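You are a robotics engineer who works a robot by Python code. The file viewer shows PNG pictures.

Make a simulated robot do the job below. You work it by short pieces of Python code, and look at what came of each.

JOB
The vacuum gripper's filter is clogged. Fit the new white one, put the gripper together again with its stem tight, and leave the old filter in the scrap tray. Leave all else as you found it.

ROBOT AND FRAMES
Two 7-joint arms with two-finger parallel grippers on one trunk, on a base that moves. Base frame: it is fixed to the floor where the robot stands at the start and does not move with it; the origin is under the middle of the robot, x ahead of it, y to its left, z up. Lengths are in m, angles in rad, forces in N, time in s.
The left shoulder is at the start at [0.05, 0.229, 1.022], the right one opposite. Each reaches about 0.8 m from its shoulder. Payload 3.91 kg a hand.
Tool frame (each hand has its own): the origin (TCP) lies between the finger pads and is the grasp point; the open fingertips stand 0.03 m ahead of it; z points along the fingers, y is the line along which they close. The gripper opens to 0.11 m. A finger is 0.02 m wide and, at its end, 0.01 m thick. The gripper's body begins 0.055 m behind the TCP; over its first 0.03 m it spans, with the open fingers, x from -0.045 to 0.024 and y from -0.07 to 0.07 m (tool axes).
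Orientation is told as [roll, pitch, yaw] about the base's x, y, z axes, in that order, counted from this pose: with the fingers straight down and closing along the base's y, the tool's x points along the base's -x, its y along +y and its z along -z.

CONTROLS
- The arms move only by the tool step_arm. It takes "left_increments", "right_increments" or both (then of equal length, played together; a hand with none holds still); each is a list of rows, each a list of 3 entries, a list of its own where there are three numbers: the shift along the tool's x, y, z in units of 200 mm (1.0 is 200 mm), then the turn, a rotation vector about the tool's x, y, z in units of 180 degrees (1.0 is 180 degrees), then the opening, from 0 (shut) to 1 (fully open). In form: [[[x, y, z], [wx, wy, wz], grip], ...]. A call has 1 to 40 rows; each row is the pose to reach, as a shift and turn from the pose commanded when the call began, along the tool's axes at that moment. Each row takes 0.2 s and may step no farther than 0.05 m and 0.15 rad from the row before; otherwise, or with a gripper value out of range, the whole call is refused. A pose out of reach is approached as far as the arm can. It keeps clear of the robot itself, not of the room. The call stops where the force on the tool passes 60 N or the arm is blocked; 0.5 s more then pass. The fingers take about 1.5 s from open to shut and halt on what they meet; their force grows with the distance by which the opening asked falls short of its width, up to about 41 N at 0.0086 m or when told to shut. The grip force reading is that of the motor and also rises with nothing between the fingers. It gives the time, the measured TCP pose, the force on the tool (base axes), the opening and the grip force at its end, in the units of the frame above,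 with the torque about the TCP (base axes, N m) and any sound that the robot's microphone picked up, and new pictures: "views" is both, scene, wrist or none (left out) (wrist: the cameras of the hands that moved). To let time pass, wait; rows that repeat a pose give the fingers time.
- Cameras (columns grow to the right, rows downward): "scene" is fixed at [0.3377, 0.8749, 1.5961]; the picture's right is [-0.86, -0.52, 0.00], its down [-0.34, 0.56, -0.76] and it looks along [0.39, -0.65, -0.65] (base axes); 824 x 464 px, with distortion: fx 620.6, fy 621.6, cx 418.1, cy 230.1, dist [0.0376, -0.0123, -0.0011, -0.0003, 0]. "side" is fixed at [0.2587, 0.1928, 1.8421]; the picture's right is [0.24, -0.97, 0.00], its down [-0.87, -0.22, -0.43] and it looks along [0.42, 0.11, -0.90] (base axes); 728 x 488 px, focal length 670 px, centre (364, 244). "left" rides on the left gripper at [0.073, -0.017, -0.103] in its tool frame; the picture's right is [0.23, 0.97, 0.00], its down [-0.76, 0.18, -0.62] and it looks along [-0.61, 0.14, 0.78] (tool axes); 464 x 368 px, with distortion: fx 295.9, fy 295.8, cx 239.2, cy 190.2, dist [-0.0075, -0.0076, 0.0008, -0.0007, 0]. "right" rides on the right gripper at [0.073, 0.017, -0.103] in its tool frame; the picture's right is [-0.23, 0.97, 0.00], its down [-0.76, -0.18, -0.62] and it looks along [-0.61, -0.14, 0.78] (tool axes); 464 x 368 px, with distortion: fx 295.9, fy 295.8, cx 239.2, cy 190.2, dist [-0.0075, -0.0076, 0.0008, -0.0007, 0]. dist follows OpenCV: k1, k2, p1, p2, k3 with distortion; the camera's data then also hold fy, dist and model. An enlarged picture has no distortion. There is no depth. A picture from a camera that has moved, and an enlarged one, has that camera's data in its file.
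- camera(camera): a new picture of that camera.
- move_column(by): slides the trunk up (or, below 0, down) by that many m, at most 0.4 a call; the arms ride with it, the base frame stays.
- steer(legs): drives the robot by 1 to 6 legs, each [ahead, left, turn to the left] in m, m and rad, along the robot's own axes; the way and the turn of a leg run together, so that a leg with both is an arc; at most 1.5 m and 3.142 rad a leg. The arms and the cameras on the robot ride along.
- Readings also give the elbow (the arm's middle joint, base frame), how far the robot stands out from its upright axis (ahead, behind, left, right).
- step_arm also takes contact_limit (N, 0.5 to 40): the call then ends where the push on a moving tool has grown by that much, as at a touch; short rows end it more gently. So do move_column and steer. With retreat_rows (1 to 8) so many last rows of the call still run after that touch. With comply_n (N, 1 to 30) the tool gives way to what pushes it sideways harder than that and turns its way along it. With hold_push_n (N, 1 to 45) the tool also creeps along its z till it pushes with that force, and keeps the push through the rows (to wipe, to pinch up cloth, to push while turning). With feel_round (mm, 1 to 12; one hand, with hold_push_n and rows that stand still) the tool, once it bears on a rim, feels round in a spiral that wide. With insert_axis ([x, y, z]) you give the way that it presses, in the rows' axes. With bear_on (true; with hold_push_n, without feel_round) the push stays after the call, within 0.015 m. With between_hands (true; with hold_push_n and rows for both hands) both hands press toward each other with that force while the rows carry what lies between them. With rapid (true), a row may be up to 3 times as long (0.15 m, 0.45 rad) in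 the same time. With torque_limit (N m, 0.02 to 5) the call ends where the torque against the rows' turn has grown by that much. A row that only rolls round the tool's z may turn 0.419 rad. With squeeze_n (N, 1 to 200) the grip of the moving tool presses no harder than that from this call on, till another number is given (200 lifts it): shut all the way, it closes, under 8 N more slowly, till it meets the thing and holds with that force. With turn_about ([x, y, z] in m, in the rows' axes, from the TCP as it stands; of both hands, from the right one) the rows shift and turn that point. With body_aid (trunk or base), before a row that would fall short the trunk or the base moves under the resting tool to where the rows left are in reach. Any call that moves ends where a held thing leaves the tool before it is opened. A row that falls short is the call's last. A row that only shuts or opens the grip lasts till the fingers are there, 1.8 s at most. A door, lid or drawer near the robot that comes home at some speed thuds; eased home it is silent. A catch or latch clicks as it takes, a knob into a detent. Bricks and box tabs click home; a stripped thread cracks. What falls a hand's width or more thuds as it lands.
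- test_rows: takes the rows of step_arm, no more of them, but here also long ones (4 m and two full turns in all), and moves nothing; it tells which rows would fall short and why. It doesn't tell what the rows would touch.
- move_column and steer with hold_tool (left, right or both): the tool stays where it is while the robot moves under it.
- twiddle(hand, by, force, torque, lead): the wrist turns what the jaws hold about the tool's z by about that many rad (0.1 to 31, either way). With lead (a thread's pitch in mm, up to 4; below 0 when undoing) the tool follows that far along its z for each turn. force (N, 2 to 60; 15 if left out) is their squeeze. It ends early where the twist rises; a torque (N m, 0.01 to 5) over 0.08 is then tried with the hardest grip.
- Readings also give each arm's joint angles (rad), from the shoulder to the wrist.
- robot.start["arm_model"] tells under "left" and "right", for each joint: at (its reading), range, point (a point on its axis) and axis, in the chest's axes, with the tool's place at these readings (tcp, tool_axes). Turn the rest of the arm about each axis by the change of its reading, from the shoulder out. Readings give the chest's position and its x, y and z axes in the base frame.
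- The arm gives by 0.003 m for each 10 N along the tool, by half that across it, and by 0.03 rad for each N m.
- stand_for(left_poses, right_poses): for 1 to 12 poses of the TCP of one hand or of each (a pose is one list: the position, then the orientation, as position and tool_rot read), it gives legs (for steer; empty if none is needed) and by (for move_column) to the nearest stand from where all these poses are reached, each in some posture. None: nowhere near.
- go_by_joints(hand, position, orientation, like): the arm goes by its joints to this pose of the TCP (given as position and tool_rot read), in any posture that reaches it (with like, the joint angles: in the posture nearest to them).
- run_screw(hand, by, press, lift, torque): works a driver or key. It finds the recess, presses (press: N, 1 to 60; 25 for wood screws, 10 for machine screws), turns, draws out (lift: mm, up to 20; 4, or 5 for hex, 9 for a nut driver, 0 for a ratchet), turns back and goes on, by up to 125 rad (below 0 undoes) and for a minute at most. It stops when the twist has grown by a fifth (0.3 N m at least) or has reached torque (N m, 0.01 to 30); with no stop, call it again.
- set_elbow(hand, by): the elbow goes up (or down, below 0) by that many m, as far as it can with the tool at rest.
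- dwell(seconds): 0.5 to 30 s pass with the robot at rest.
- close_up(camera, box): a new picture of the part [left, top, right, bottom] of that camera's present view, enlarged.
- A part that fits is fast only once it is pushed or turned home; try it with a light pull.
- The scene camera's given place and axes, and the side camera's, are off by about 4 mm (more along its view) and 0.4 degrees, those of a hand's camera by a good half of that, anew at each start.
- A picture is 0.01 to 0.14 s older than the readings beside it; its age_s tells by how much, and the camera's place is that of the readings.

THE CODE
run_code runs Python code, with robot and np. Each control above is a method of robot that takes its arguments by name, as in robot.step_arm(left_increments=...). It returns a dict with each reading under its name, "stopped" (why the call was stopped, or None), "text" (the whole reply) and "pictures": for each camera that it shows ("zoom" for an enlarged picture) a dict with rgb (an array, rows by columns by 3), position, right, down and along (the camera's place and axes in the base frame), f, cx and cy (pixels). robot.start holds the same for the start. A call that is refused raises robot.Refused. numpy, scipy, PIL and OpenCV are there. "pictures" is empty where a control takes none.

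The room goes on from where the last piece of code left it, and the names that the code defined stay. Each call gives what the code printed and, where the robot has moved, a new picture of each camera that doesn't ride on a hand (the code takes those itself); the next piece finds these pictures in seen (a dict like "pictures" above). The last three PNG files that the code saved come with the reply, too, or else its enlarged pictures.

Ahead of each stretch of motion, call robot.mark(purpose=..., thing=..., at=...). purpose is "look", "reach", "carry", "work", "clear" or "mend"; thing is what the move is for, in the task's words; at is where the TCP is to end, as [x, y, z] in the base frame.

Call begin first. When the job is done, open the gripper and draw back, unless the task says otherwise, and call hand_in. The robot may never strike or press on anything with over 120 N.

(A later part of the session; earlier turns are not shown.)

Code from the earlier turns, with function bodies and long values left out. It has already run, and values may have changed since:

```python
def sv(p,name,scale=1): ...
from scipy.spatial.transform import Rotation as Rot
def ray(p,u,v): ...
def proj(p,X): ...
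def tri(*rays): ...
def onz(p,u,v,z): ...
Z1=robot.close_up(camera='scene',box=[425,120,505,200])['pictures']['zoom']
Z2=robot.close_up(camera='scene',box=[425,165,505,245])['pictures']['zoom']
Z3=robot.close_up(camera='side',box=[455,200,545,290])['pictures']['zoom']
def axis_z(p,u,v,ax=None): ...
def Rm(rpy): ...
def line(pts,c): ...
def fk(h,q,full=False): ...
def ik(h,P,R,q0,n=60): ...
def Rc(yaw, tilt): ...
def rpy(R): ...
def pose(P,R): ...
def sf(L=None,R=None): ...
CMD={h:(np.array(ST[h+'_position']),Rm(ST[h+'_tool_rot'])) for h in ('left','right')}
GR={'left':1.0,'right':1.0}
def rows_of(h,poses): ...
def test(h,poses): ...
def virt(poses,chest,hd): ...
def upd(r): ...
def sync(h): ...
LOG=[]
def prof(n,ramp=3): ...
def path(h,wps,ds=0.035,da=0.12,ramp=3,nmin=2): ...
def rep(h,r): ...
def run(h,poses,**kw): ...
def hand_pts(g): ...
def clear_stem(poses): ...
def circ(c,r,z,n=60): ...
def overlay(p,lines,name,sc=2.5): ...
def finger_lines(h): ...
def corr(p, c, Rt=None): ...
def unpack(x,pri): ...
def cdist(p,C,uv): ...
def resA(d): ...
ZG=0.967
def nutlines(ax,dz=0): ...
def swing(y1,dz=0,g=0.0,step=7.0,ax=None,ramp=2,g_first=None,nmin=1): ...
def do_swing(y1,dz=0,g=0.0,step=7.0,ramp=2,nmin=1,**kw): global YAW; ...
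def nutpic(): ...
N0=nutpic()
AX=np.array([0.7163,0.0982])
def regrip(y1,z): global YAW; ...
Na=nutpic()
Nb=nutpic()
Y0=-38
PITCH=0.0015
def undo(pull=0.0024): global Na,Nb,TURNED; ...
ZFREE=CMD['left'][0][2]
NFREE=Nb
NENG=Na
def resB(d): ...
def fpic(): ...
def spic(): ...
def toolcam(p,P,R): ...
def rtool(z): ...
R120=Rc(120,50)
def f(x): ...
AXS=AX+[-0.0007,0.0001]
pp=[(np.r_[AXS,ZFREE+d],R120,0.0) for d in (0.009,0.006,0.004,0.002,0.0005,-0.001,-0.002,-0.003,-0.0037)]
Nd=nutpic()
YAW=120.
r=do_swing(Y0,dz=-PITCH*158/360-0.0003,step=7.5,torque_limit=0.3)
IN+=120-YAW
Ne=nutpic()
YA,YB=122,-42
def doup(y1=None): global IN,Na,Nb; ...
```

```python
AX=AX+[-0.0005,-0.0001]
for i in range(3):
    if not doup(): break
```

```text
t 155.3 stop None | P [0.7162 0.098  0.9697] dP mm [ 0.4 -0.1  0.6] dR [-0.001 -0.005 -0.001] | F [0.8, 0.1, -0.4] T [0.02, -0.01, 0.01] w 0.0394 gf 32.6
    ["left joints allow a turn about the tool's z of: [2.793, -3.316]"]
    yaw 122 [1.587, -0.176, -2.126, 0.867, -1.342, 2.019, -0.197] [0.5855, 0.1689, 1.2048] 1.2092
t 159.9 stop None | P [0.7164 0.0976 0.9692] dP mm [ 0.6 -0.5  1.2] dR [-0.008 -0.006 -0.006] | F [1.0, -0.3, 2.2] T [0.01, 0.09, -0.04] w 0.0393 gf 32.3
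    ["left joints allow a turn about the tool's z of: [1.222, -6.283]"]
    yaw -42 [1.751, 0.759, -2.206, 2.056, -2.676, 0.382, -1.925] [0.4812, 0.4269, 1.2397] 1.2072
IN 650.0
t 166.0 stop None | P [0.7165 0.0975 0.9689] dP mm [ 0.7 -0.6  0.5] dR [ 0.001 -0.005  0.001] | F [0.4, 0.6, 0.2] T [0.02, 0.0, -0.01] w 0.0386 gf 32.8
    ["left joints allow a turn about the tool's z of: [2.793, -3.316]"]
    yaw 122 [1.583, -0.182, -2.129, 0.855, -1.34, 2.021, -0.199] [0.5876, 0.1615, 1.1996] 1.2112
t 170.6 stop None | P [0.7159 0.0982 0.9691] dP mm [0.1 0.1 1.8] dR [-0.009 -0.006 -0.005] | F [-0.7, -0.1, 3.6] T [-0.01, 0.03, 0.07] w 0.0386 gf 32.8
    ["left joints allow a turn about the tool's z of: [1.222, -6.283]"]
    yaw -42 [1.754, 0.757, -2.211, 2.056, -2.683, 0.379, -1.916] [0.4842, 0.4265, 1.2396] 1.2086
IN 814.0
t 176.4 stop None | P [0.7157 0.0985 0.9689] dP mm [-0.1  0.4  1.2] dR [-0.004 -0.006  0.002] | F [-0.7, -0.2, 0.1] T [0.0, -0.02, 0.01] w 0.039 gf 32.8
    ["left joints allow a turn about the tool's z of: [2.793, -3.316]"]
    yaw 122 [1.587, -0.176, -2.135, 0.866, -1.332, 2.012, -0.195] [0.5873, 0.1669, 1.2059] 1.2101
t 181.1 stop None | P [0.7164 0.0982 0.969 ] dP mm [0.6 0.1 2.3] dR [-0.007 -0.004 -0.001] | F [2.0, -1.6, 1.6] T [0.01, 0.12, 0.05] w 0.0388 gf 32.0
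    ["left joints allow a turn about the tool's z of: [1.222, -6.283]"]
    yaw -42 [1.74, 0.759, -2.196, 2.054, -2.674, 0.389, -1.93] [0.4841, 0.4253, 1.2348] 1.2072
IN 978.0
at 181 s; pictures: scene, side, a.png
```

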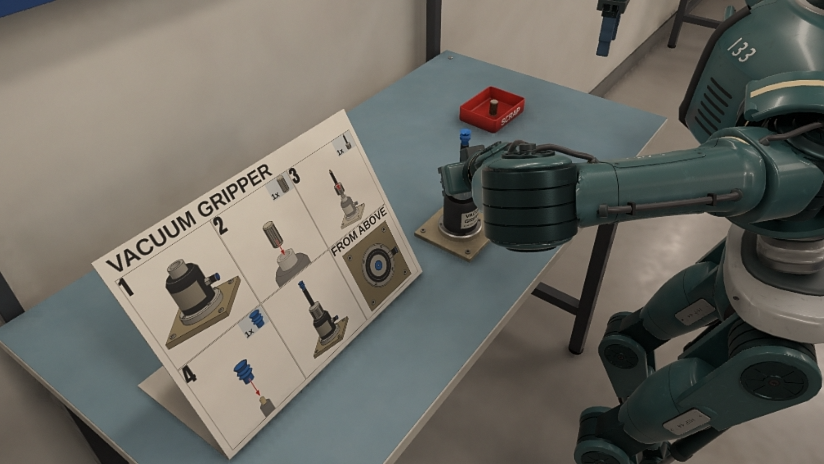

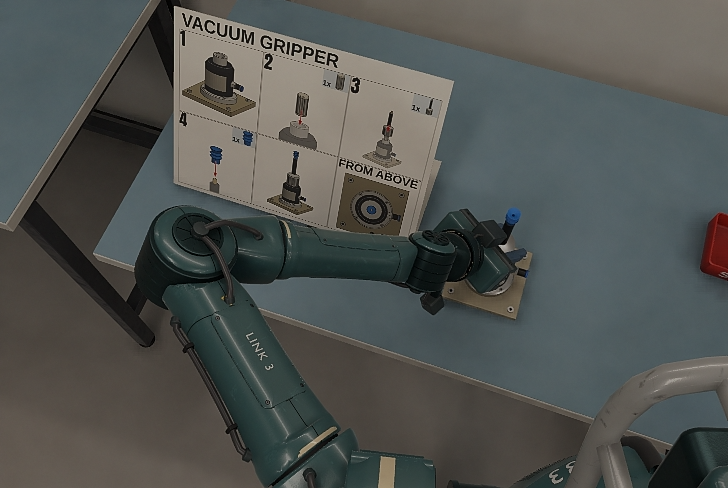

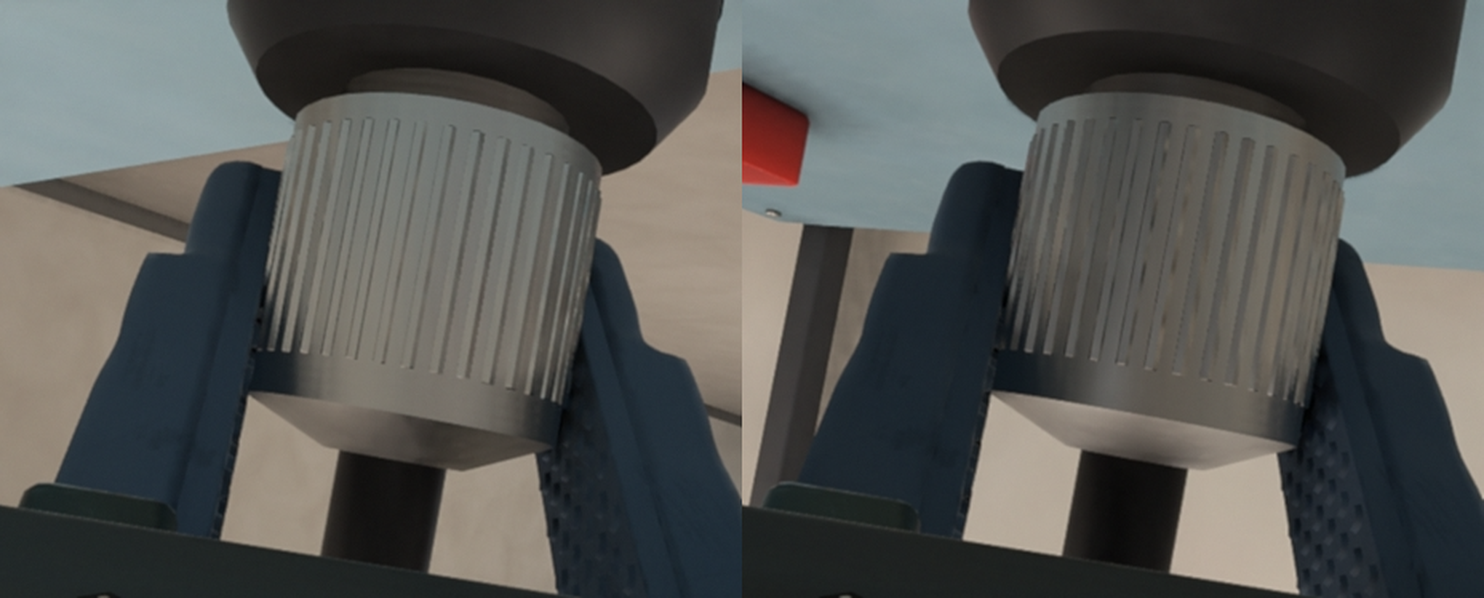

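```python
ok=doup(13)
sv(np.hstack([N0['rgb'],Nb['rgb']]),'b.png',1.6)
```

```text
t 187.0 stop None | P [0.7161 0.0984 0.9688] dP mm [0.3 0.3 1.7] dR [-0.005 -0.003 -0.004] | F [-2.5, -0.6, -0.3] T [-0.01, -0.05, 0.03] w 0.0391 gf 32.0
    ["left joints allow a turn about the tool's z of: [2.793, -3.142]"]
    yaw 122 [1.578, -0.176, -2.115, 0.859, -1.356, 2.025, -0.202] [0.5873, 0.1628, 1.2001] 1.2076
t 190.7 stop stopped in row 15 (left hand): the torque grew by the amount asked; the commanded pose is now the measured one | P [0.7164 0.0981 0.9678] dP mm [0. 0. 0.] dR [0. 0. 0.] | F [1.5, 1.9, -0.2] T [-0.04, 0.01, -0.27] w 0.0384 gf 28.9
    ["left joints allow a turn about the tool's z of: [2.443, -4.363]", 'stopped in row 15 (left hand): the torque grew by the amount asked; the commanded pose is now the measured one']
    yaw 15.5 [1.93, 0.155, -2.365, 2.063, -2.429, 1.272, -0.763] [0.5649, 0.2696, 1.3076] 1.2096
IN 1084.5301395314677
at 191 s; pictures: scene, side, a.png, b.png
```

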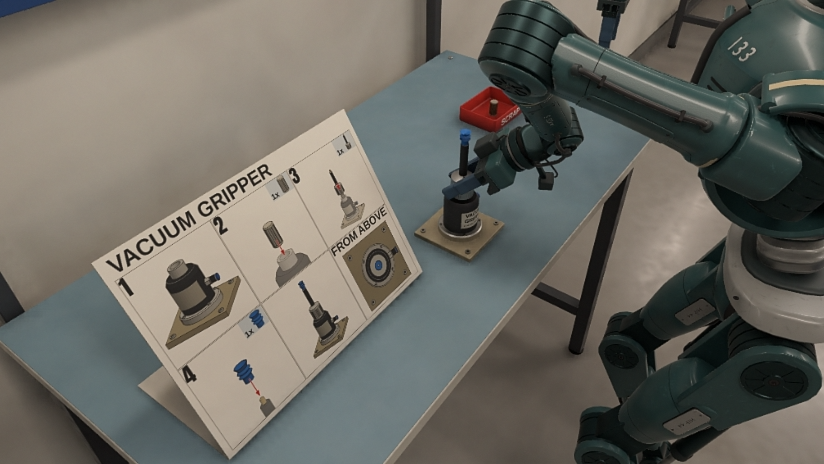

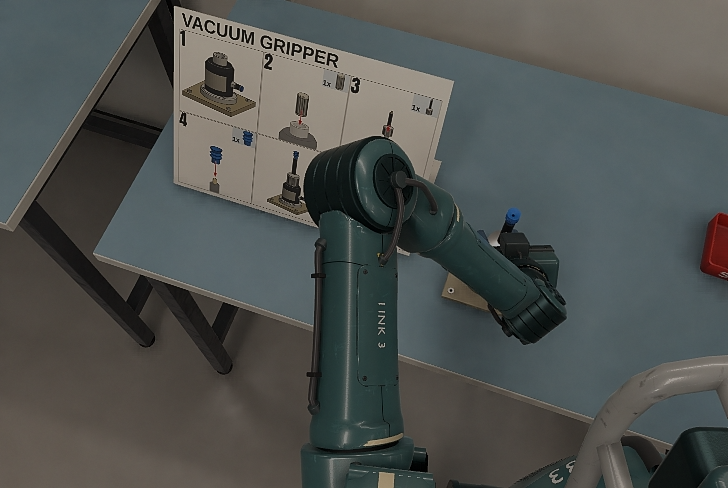

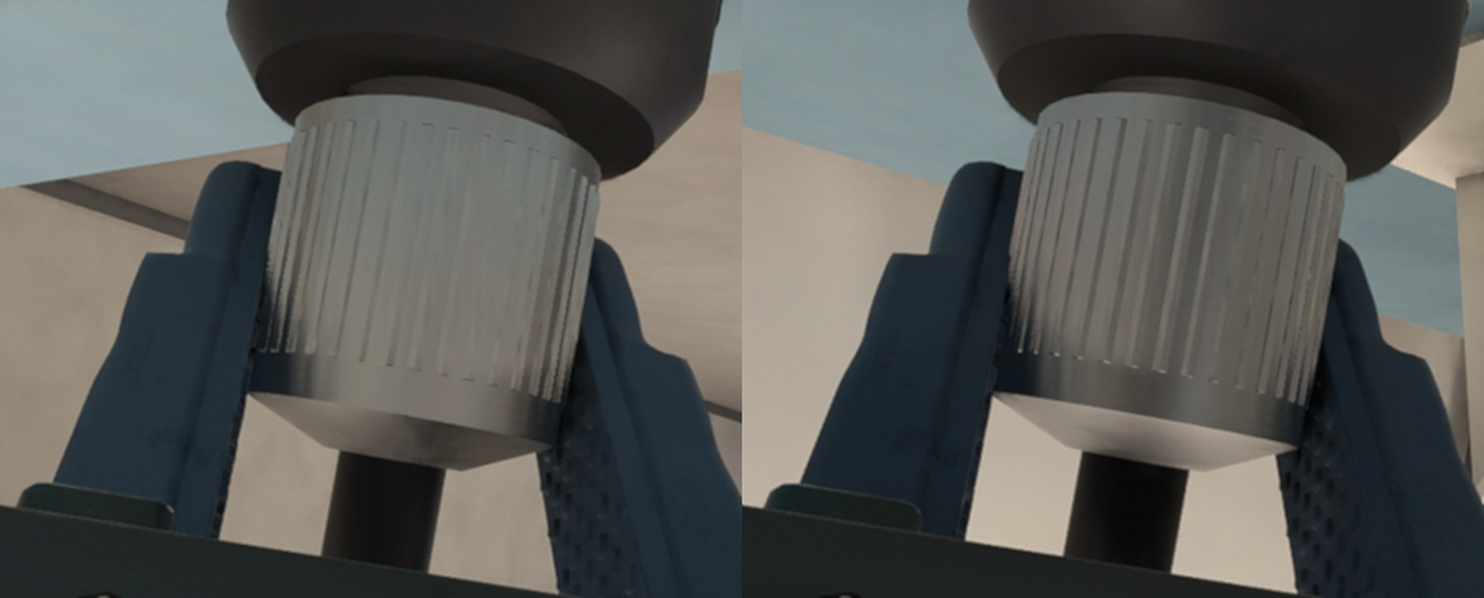

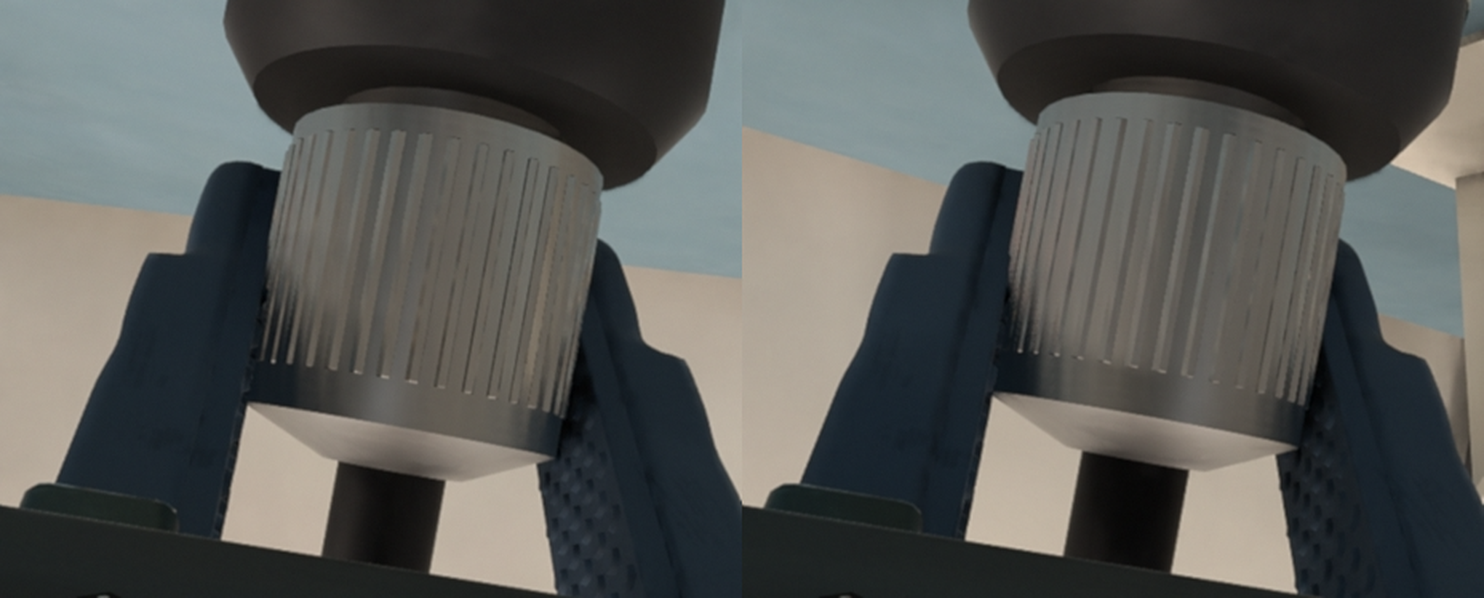

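```python
def nudge(deg,n=3,**kw):
    global YAW,IN
    P,R=CMD['left']
    r=run('left',[(P,Rot.from_euler('z',-np.radians(deg)*(i+1)/n).as_matrix()@R,0.0) for i in range(n)],**kw)
    YAW-=deg; IN+=deg; print('   yaw',np.degrees(r['left_tool_rot'][2]).round(2),'IN',round(IN,1)); return r
print(LOG[-1][2]['text'])
robot.mark(purpose='work',thing="stem (tighten)",at=CMD['left'][0].tolist())
r=nudge(3)
Nf=nutpic(); sv(np.vstack([Na['rgb'][50:130,150:400],Nb['rgb'][50:130,150:400],Nf['rgb'][50:130,150:400]]),'a.png',4)
```

```text
time_s: 190.7
left_position: [0.7164, 0.0981, 0.9678]
left_tool_rot: [-0.004, -0.878, 0.27]
left_ft_force: [1.5, 1.9, -0.2]
left_ft_torque: [-0.04, 0.01, -0.27]
left_width: 0.0384
left_grip_force: 28.9
left_joint angles: [1.93, 0.155, -2.365, 2.063, -2.429, 1.272, -0.763]
left_elbow: [0.5649, 0.2696, 1.3076]
right_position: [0.6098, -0.2604, 1.1212]
right_tool_rot: [0.004, 0.003, 0.143]
right_ft_force: [0.5, -0.4, 0.2]
right_ft_torque: [-0.02, -0.02, -0.01]
right_width: 0.0672
right_grip_force: 0.0
right_joint angles: [2.021, 1.246, -1.67, 2.292, -1.241, 1.719, -2.082]
right_elbow: [0.4873, -0.5301, 1.2579]
left joints allow a turn about the tool's z of: [2.443, -4.363]
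trunk travel left (down, up): [-0.429, 0.074]
robot x, y, heading: [0.2614, -0.0383, 0.138]
stands out: [0.503, 0.295, 0.331, 0.578]
chest position: [0.2614, -0.0393, 1.2096]
chest axes: [[0.9907, 0.1361, -0.0001], [-0.1361, 0.9907, 0.0], [0.0001, 0.0, 1.0]]
stopped in row 15 (left hand): the torque grew by the amount asked; the commanded pose is now the measured one
t 191.7 stop None | P [0.7164 0.0981 0.9678] dP mm [0. 0. 0.] dR [0.001 0.    0.02 ] | F [2.2, -0.7, 0.7] T [-0.03, 0.01, 0.34] w 0.0384 gf 28.5
    ["left joints allow a turn about the tool's z of: [2.443, -4.538]"]
   yaw 13.52 IN 1087.5
at 192 s; pictures: scene, side, a.png
```

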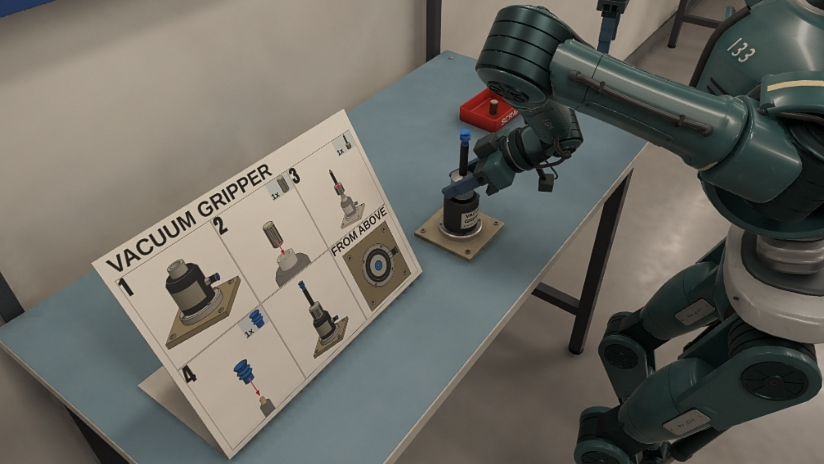

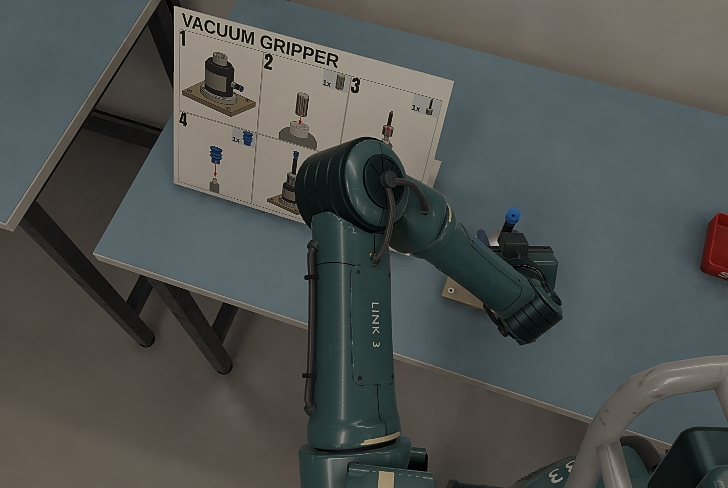

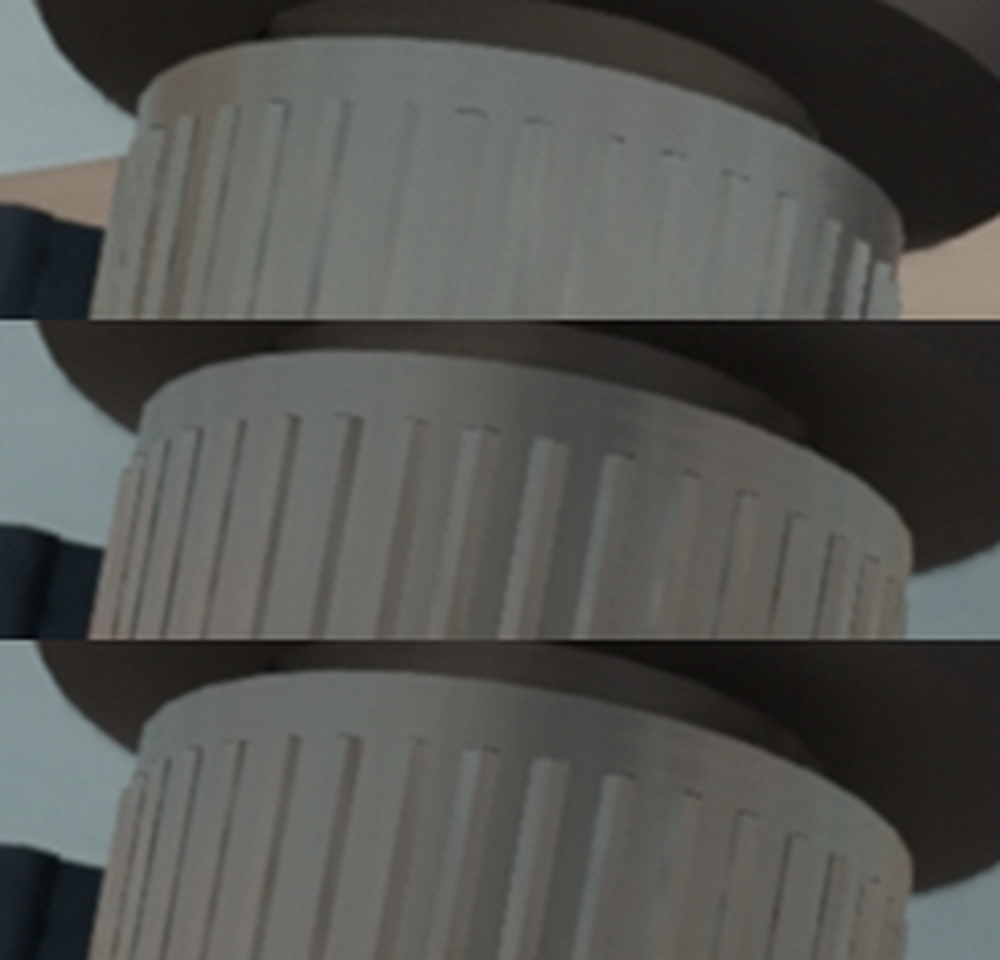

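```python
r=nudge(7,n=12,torque_limit=0.15)
Ng=nutpic(); sv(np.vstack([Nf['rgb'][50:130,150:400],Ng['rgb'][50:130,150:400]]),'a.png',4)
```

```text
t 193.5 stop stopped in row 6 (left hand): the torque grew by the amount asked; the commanded pose is now the measured one | P [0.7162 0.0981 0.9678] dP mm [0. 0. 0.] dR [0. 0. 0.] | F [-0.8, -0.5, -0.4] T [0.0, 0.0, 0.03] w 0.0384 gf 28.7
    ["left joints allow a turn about the tool's z of: [2.443, -4.538]", 'stopped in row 6 (left hand): the torque grew by the amount asked; the commanded pose is now the measured one']
   yaw 10.94 IN 1094.5
at 193 s; pictures: scene, side, a.png
```

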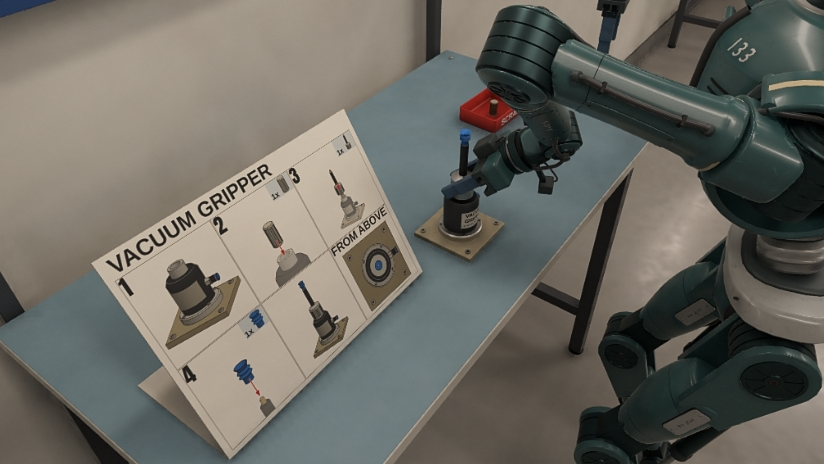

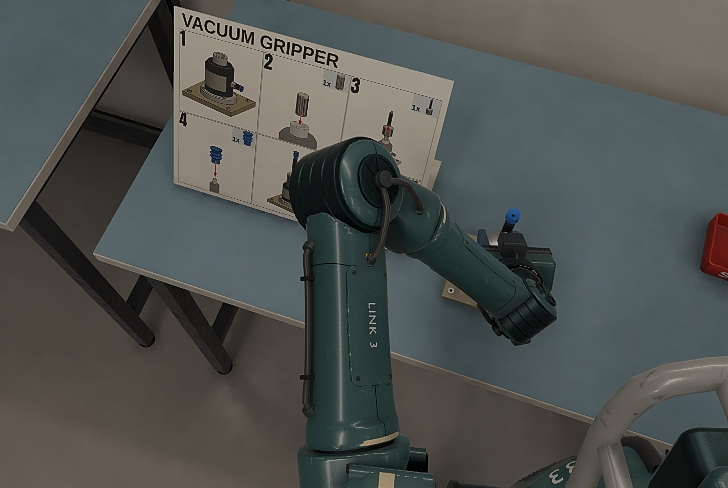

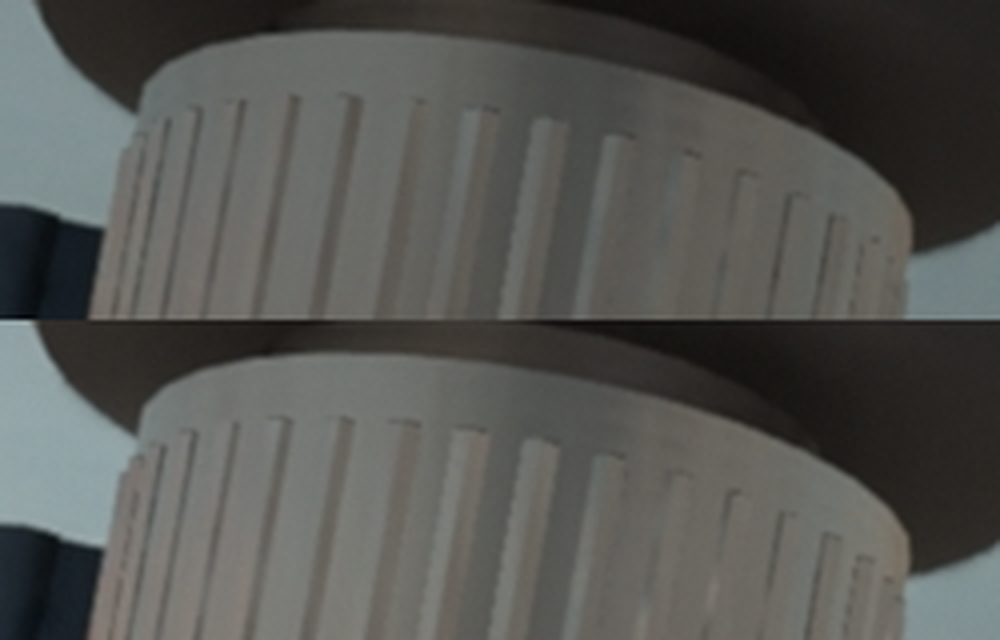

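```python
P,R=CMD['left']; END=np.array([0.60,0.24,1.12])
GR['left']=0.55
pp=[(P,R,0.55)]+path('left',[(P-0.07*R[:,2],R,0.65),(END,Rc(15,20),1.0)])
t=test('left',pp)['text']; print(t,clear_stem(pp).round(3))
if 'every' in t:
    robot.mark(purpose='clear',thing="stem",at=END.tolist())
    r=run('left',pp)
    E1=robot.close_up(camera='scene',box=[425,120,505,200])['pictures']['zoom']
    E2=robot.close_up(camera='scene',box=[425,165,505,245])['pictures']['zoom']
    E3=robot.close_up(camera='side',box=[455,200,545,290])['pictures']['zoom']
    sv(np.vstack([np.hstack([Z1['rgb'][:,250:560],E1['rgb'][:,250:560]]),np.hstack([Z2['rgb'][:300,250:560],E2['rgb'][:300,250:560]])]),'a.png',1.6)
    sv(np.hstack([Z3['rgb'][:,150:560],E3['rgb'][:,150:560]]),'b.png',1.5)
    sv(robot.camera(camera='right')['pictures']['right'],'c.png',2)
```

```text
every row is in reach [0.003 0.006 0.01  0.027 0.041 0.046 0.052 0.061 0.08  0.099 0.111]
t 196.4 stop None | P [0.5999 0.2392 1.1221] dP mm [-0.1 -0.8  2.1] dR [ 0.    -0.001  0.   ] | F [-0.6, -1.0, 0.5] T [0.0, -0.01, 0.02] w 0.1076 gf 0.0
    ["left joints allow a turn about the tool's z of: [1.222, -4.712]"]
at 196 s; pictures: scene, side, a.png, b.png, c.png
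```

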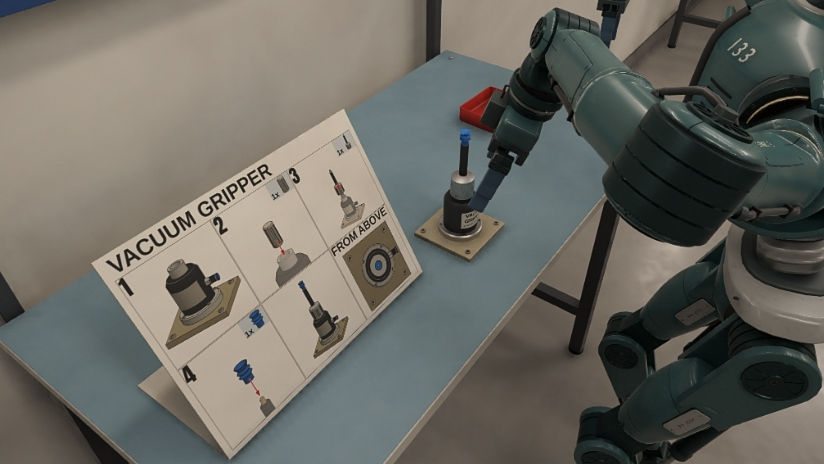

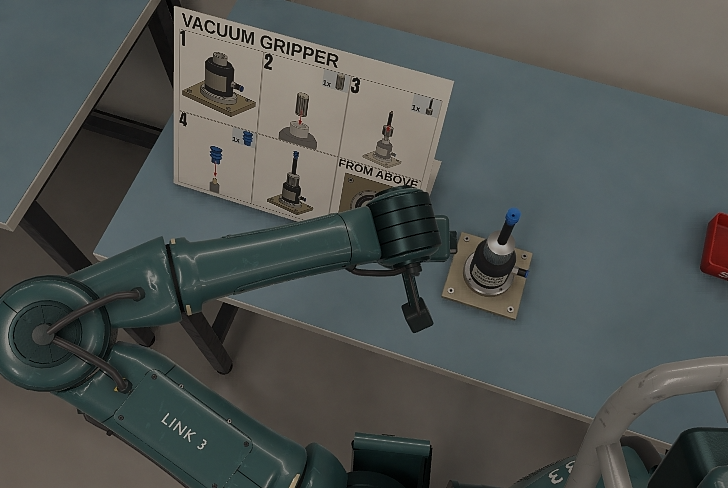

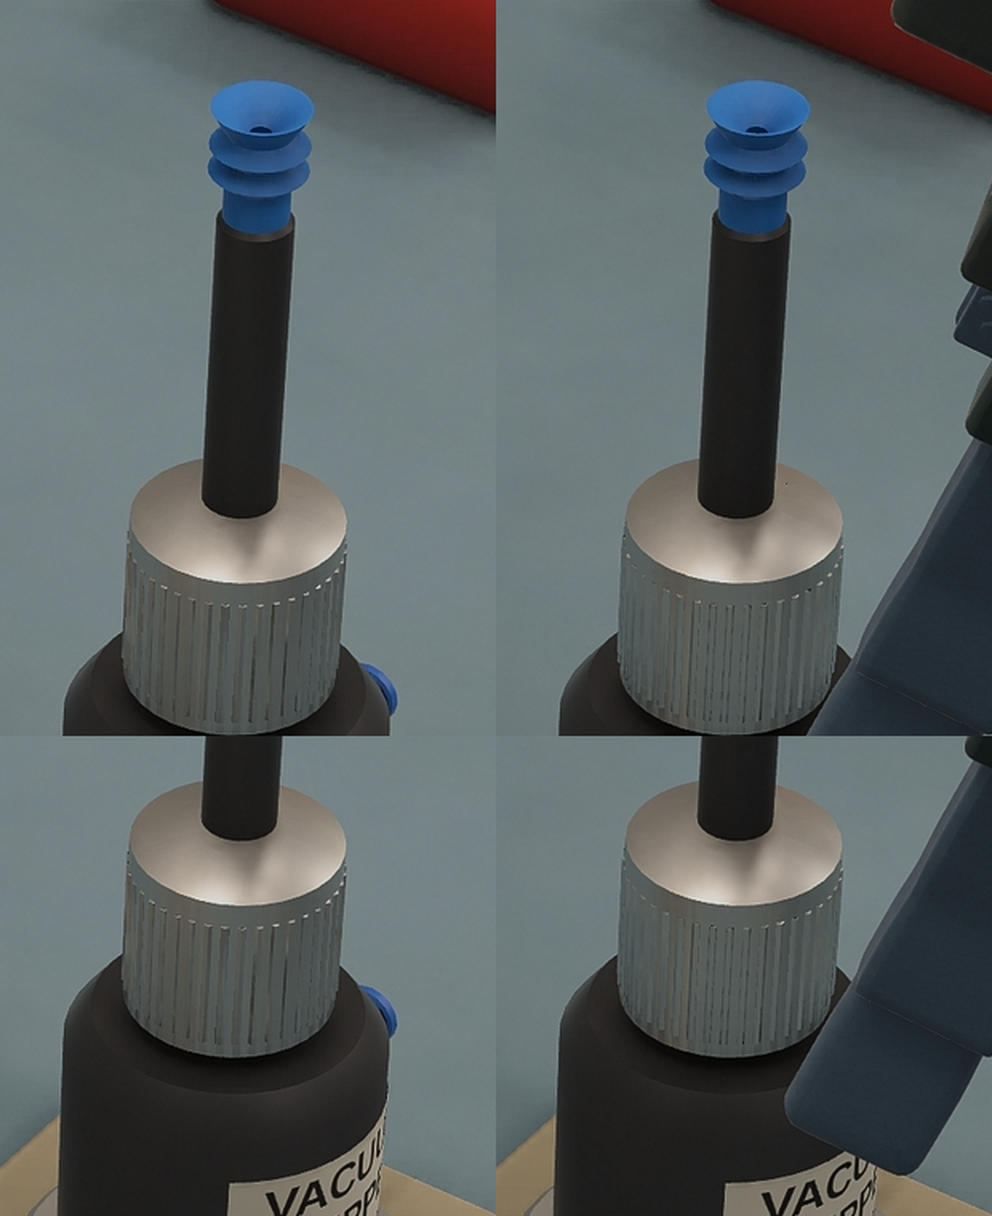

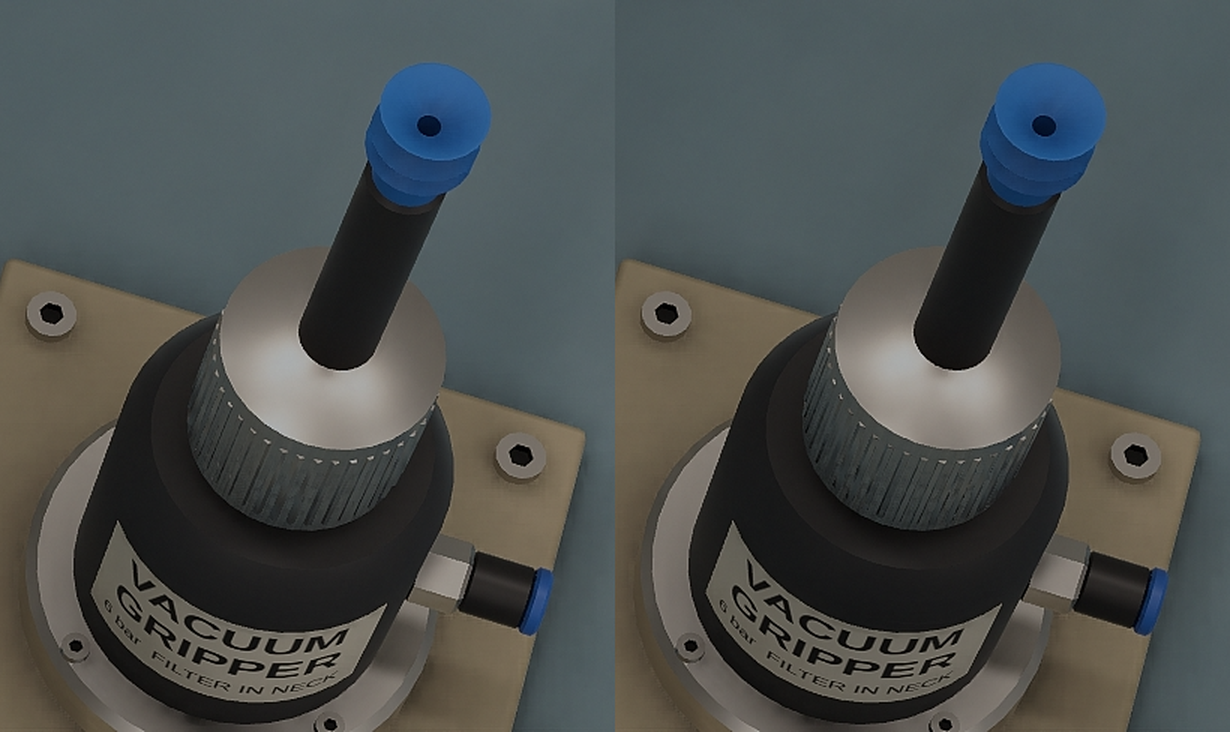

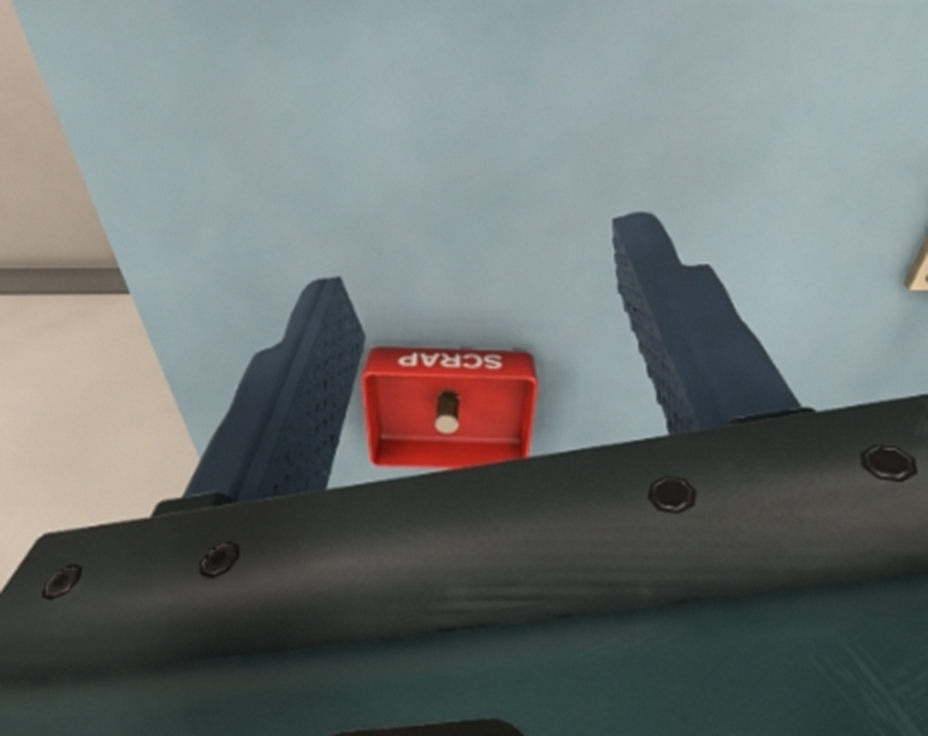

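Request:
hand_in()

```text
Handed in.
```

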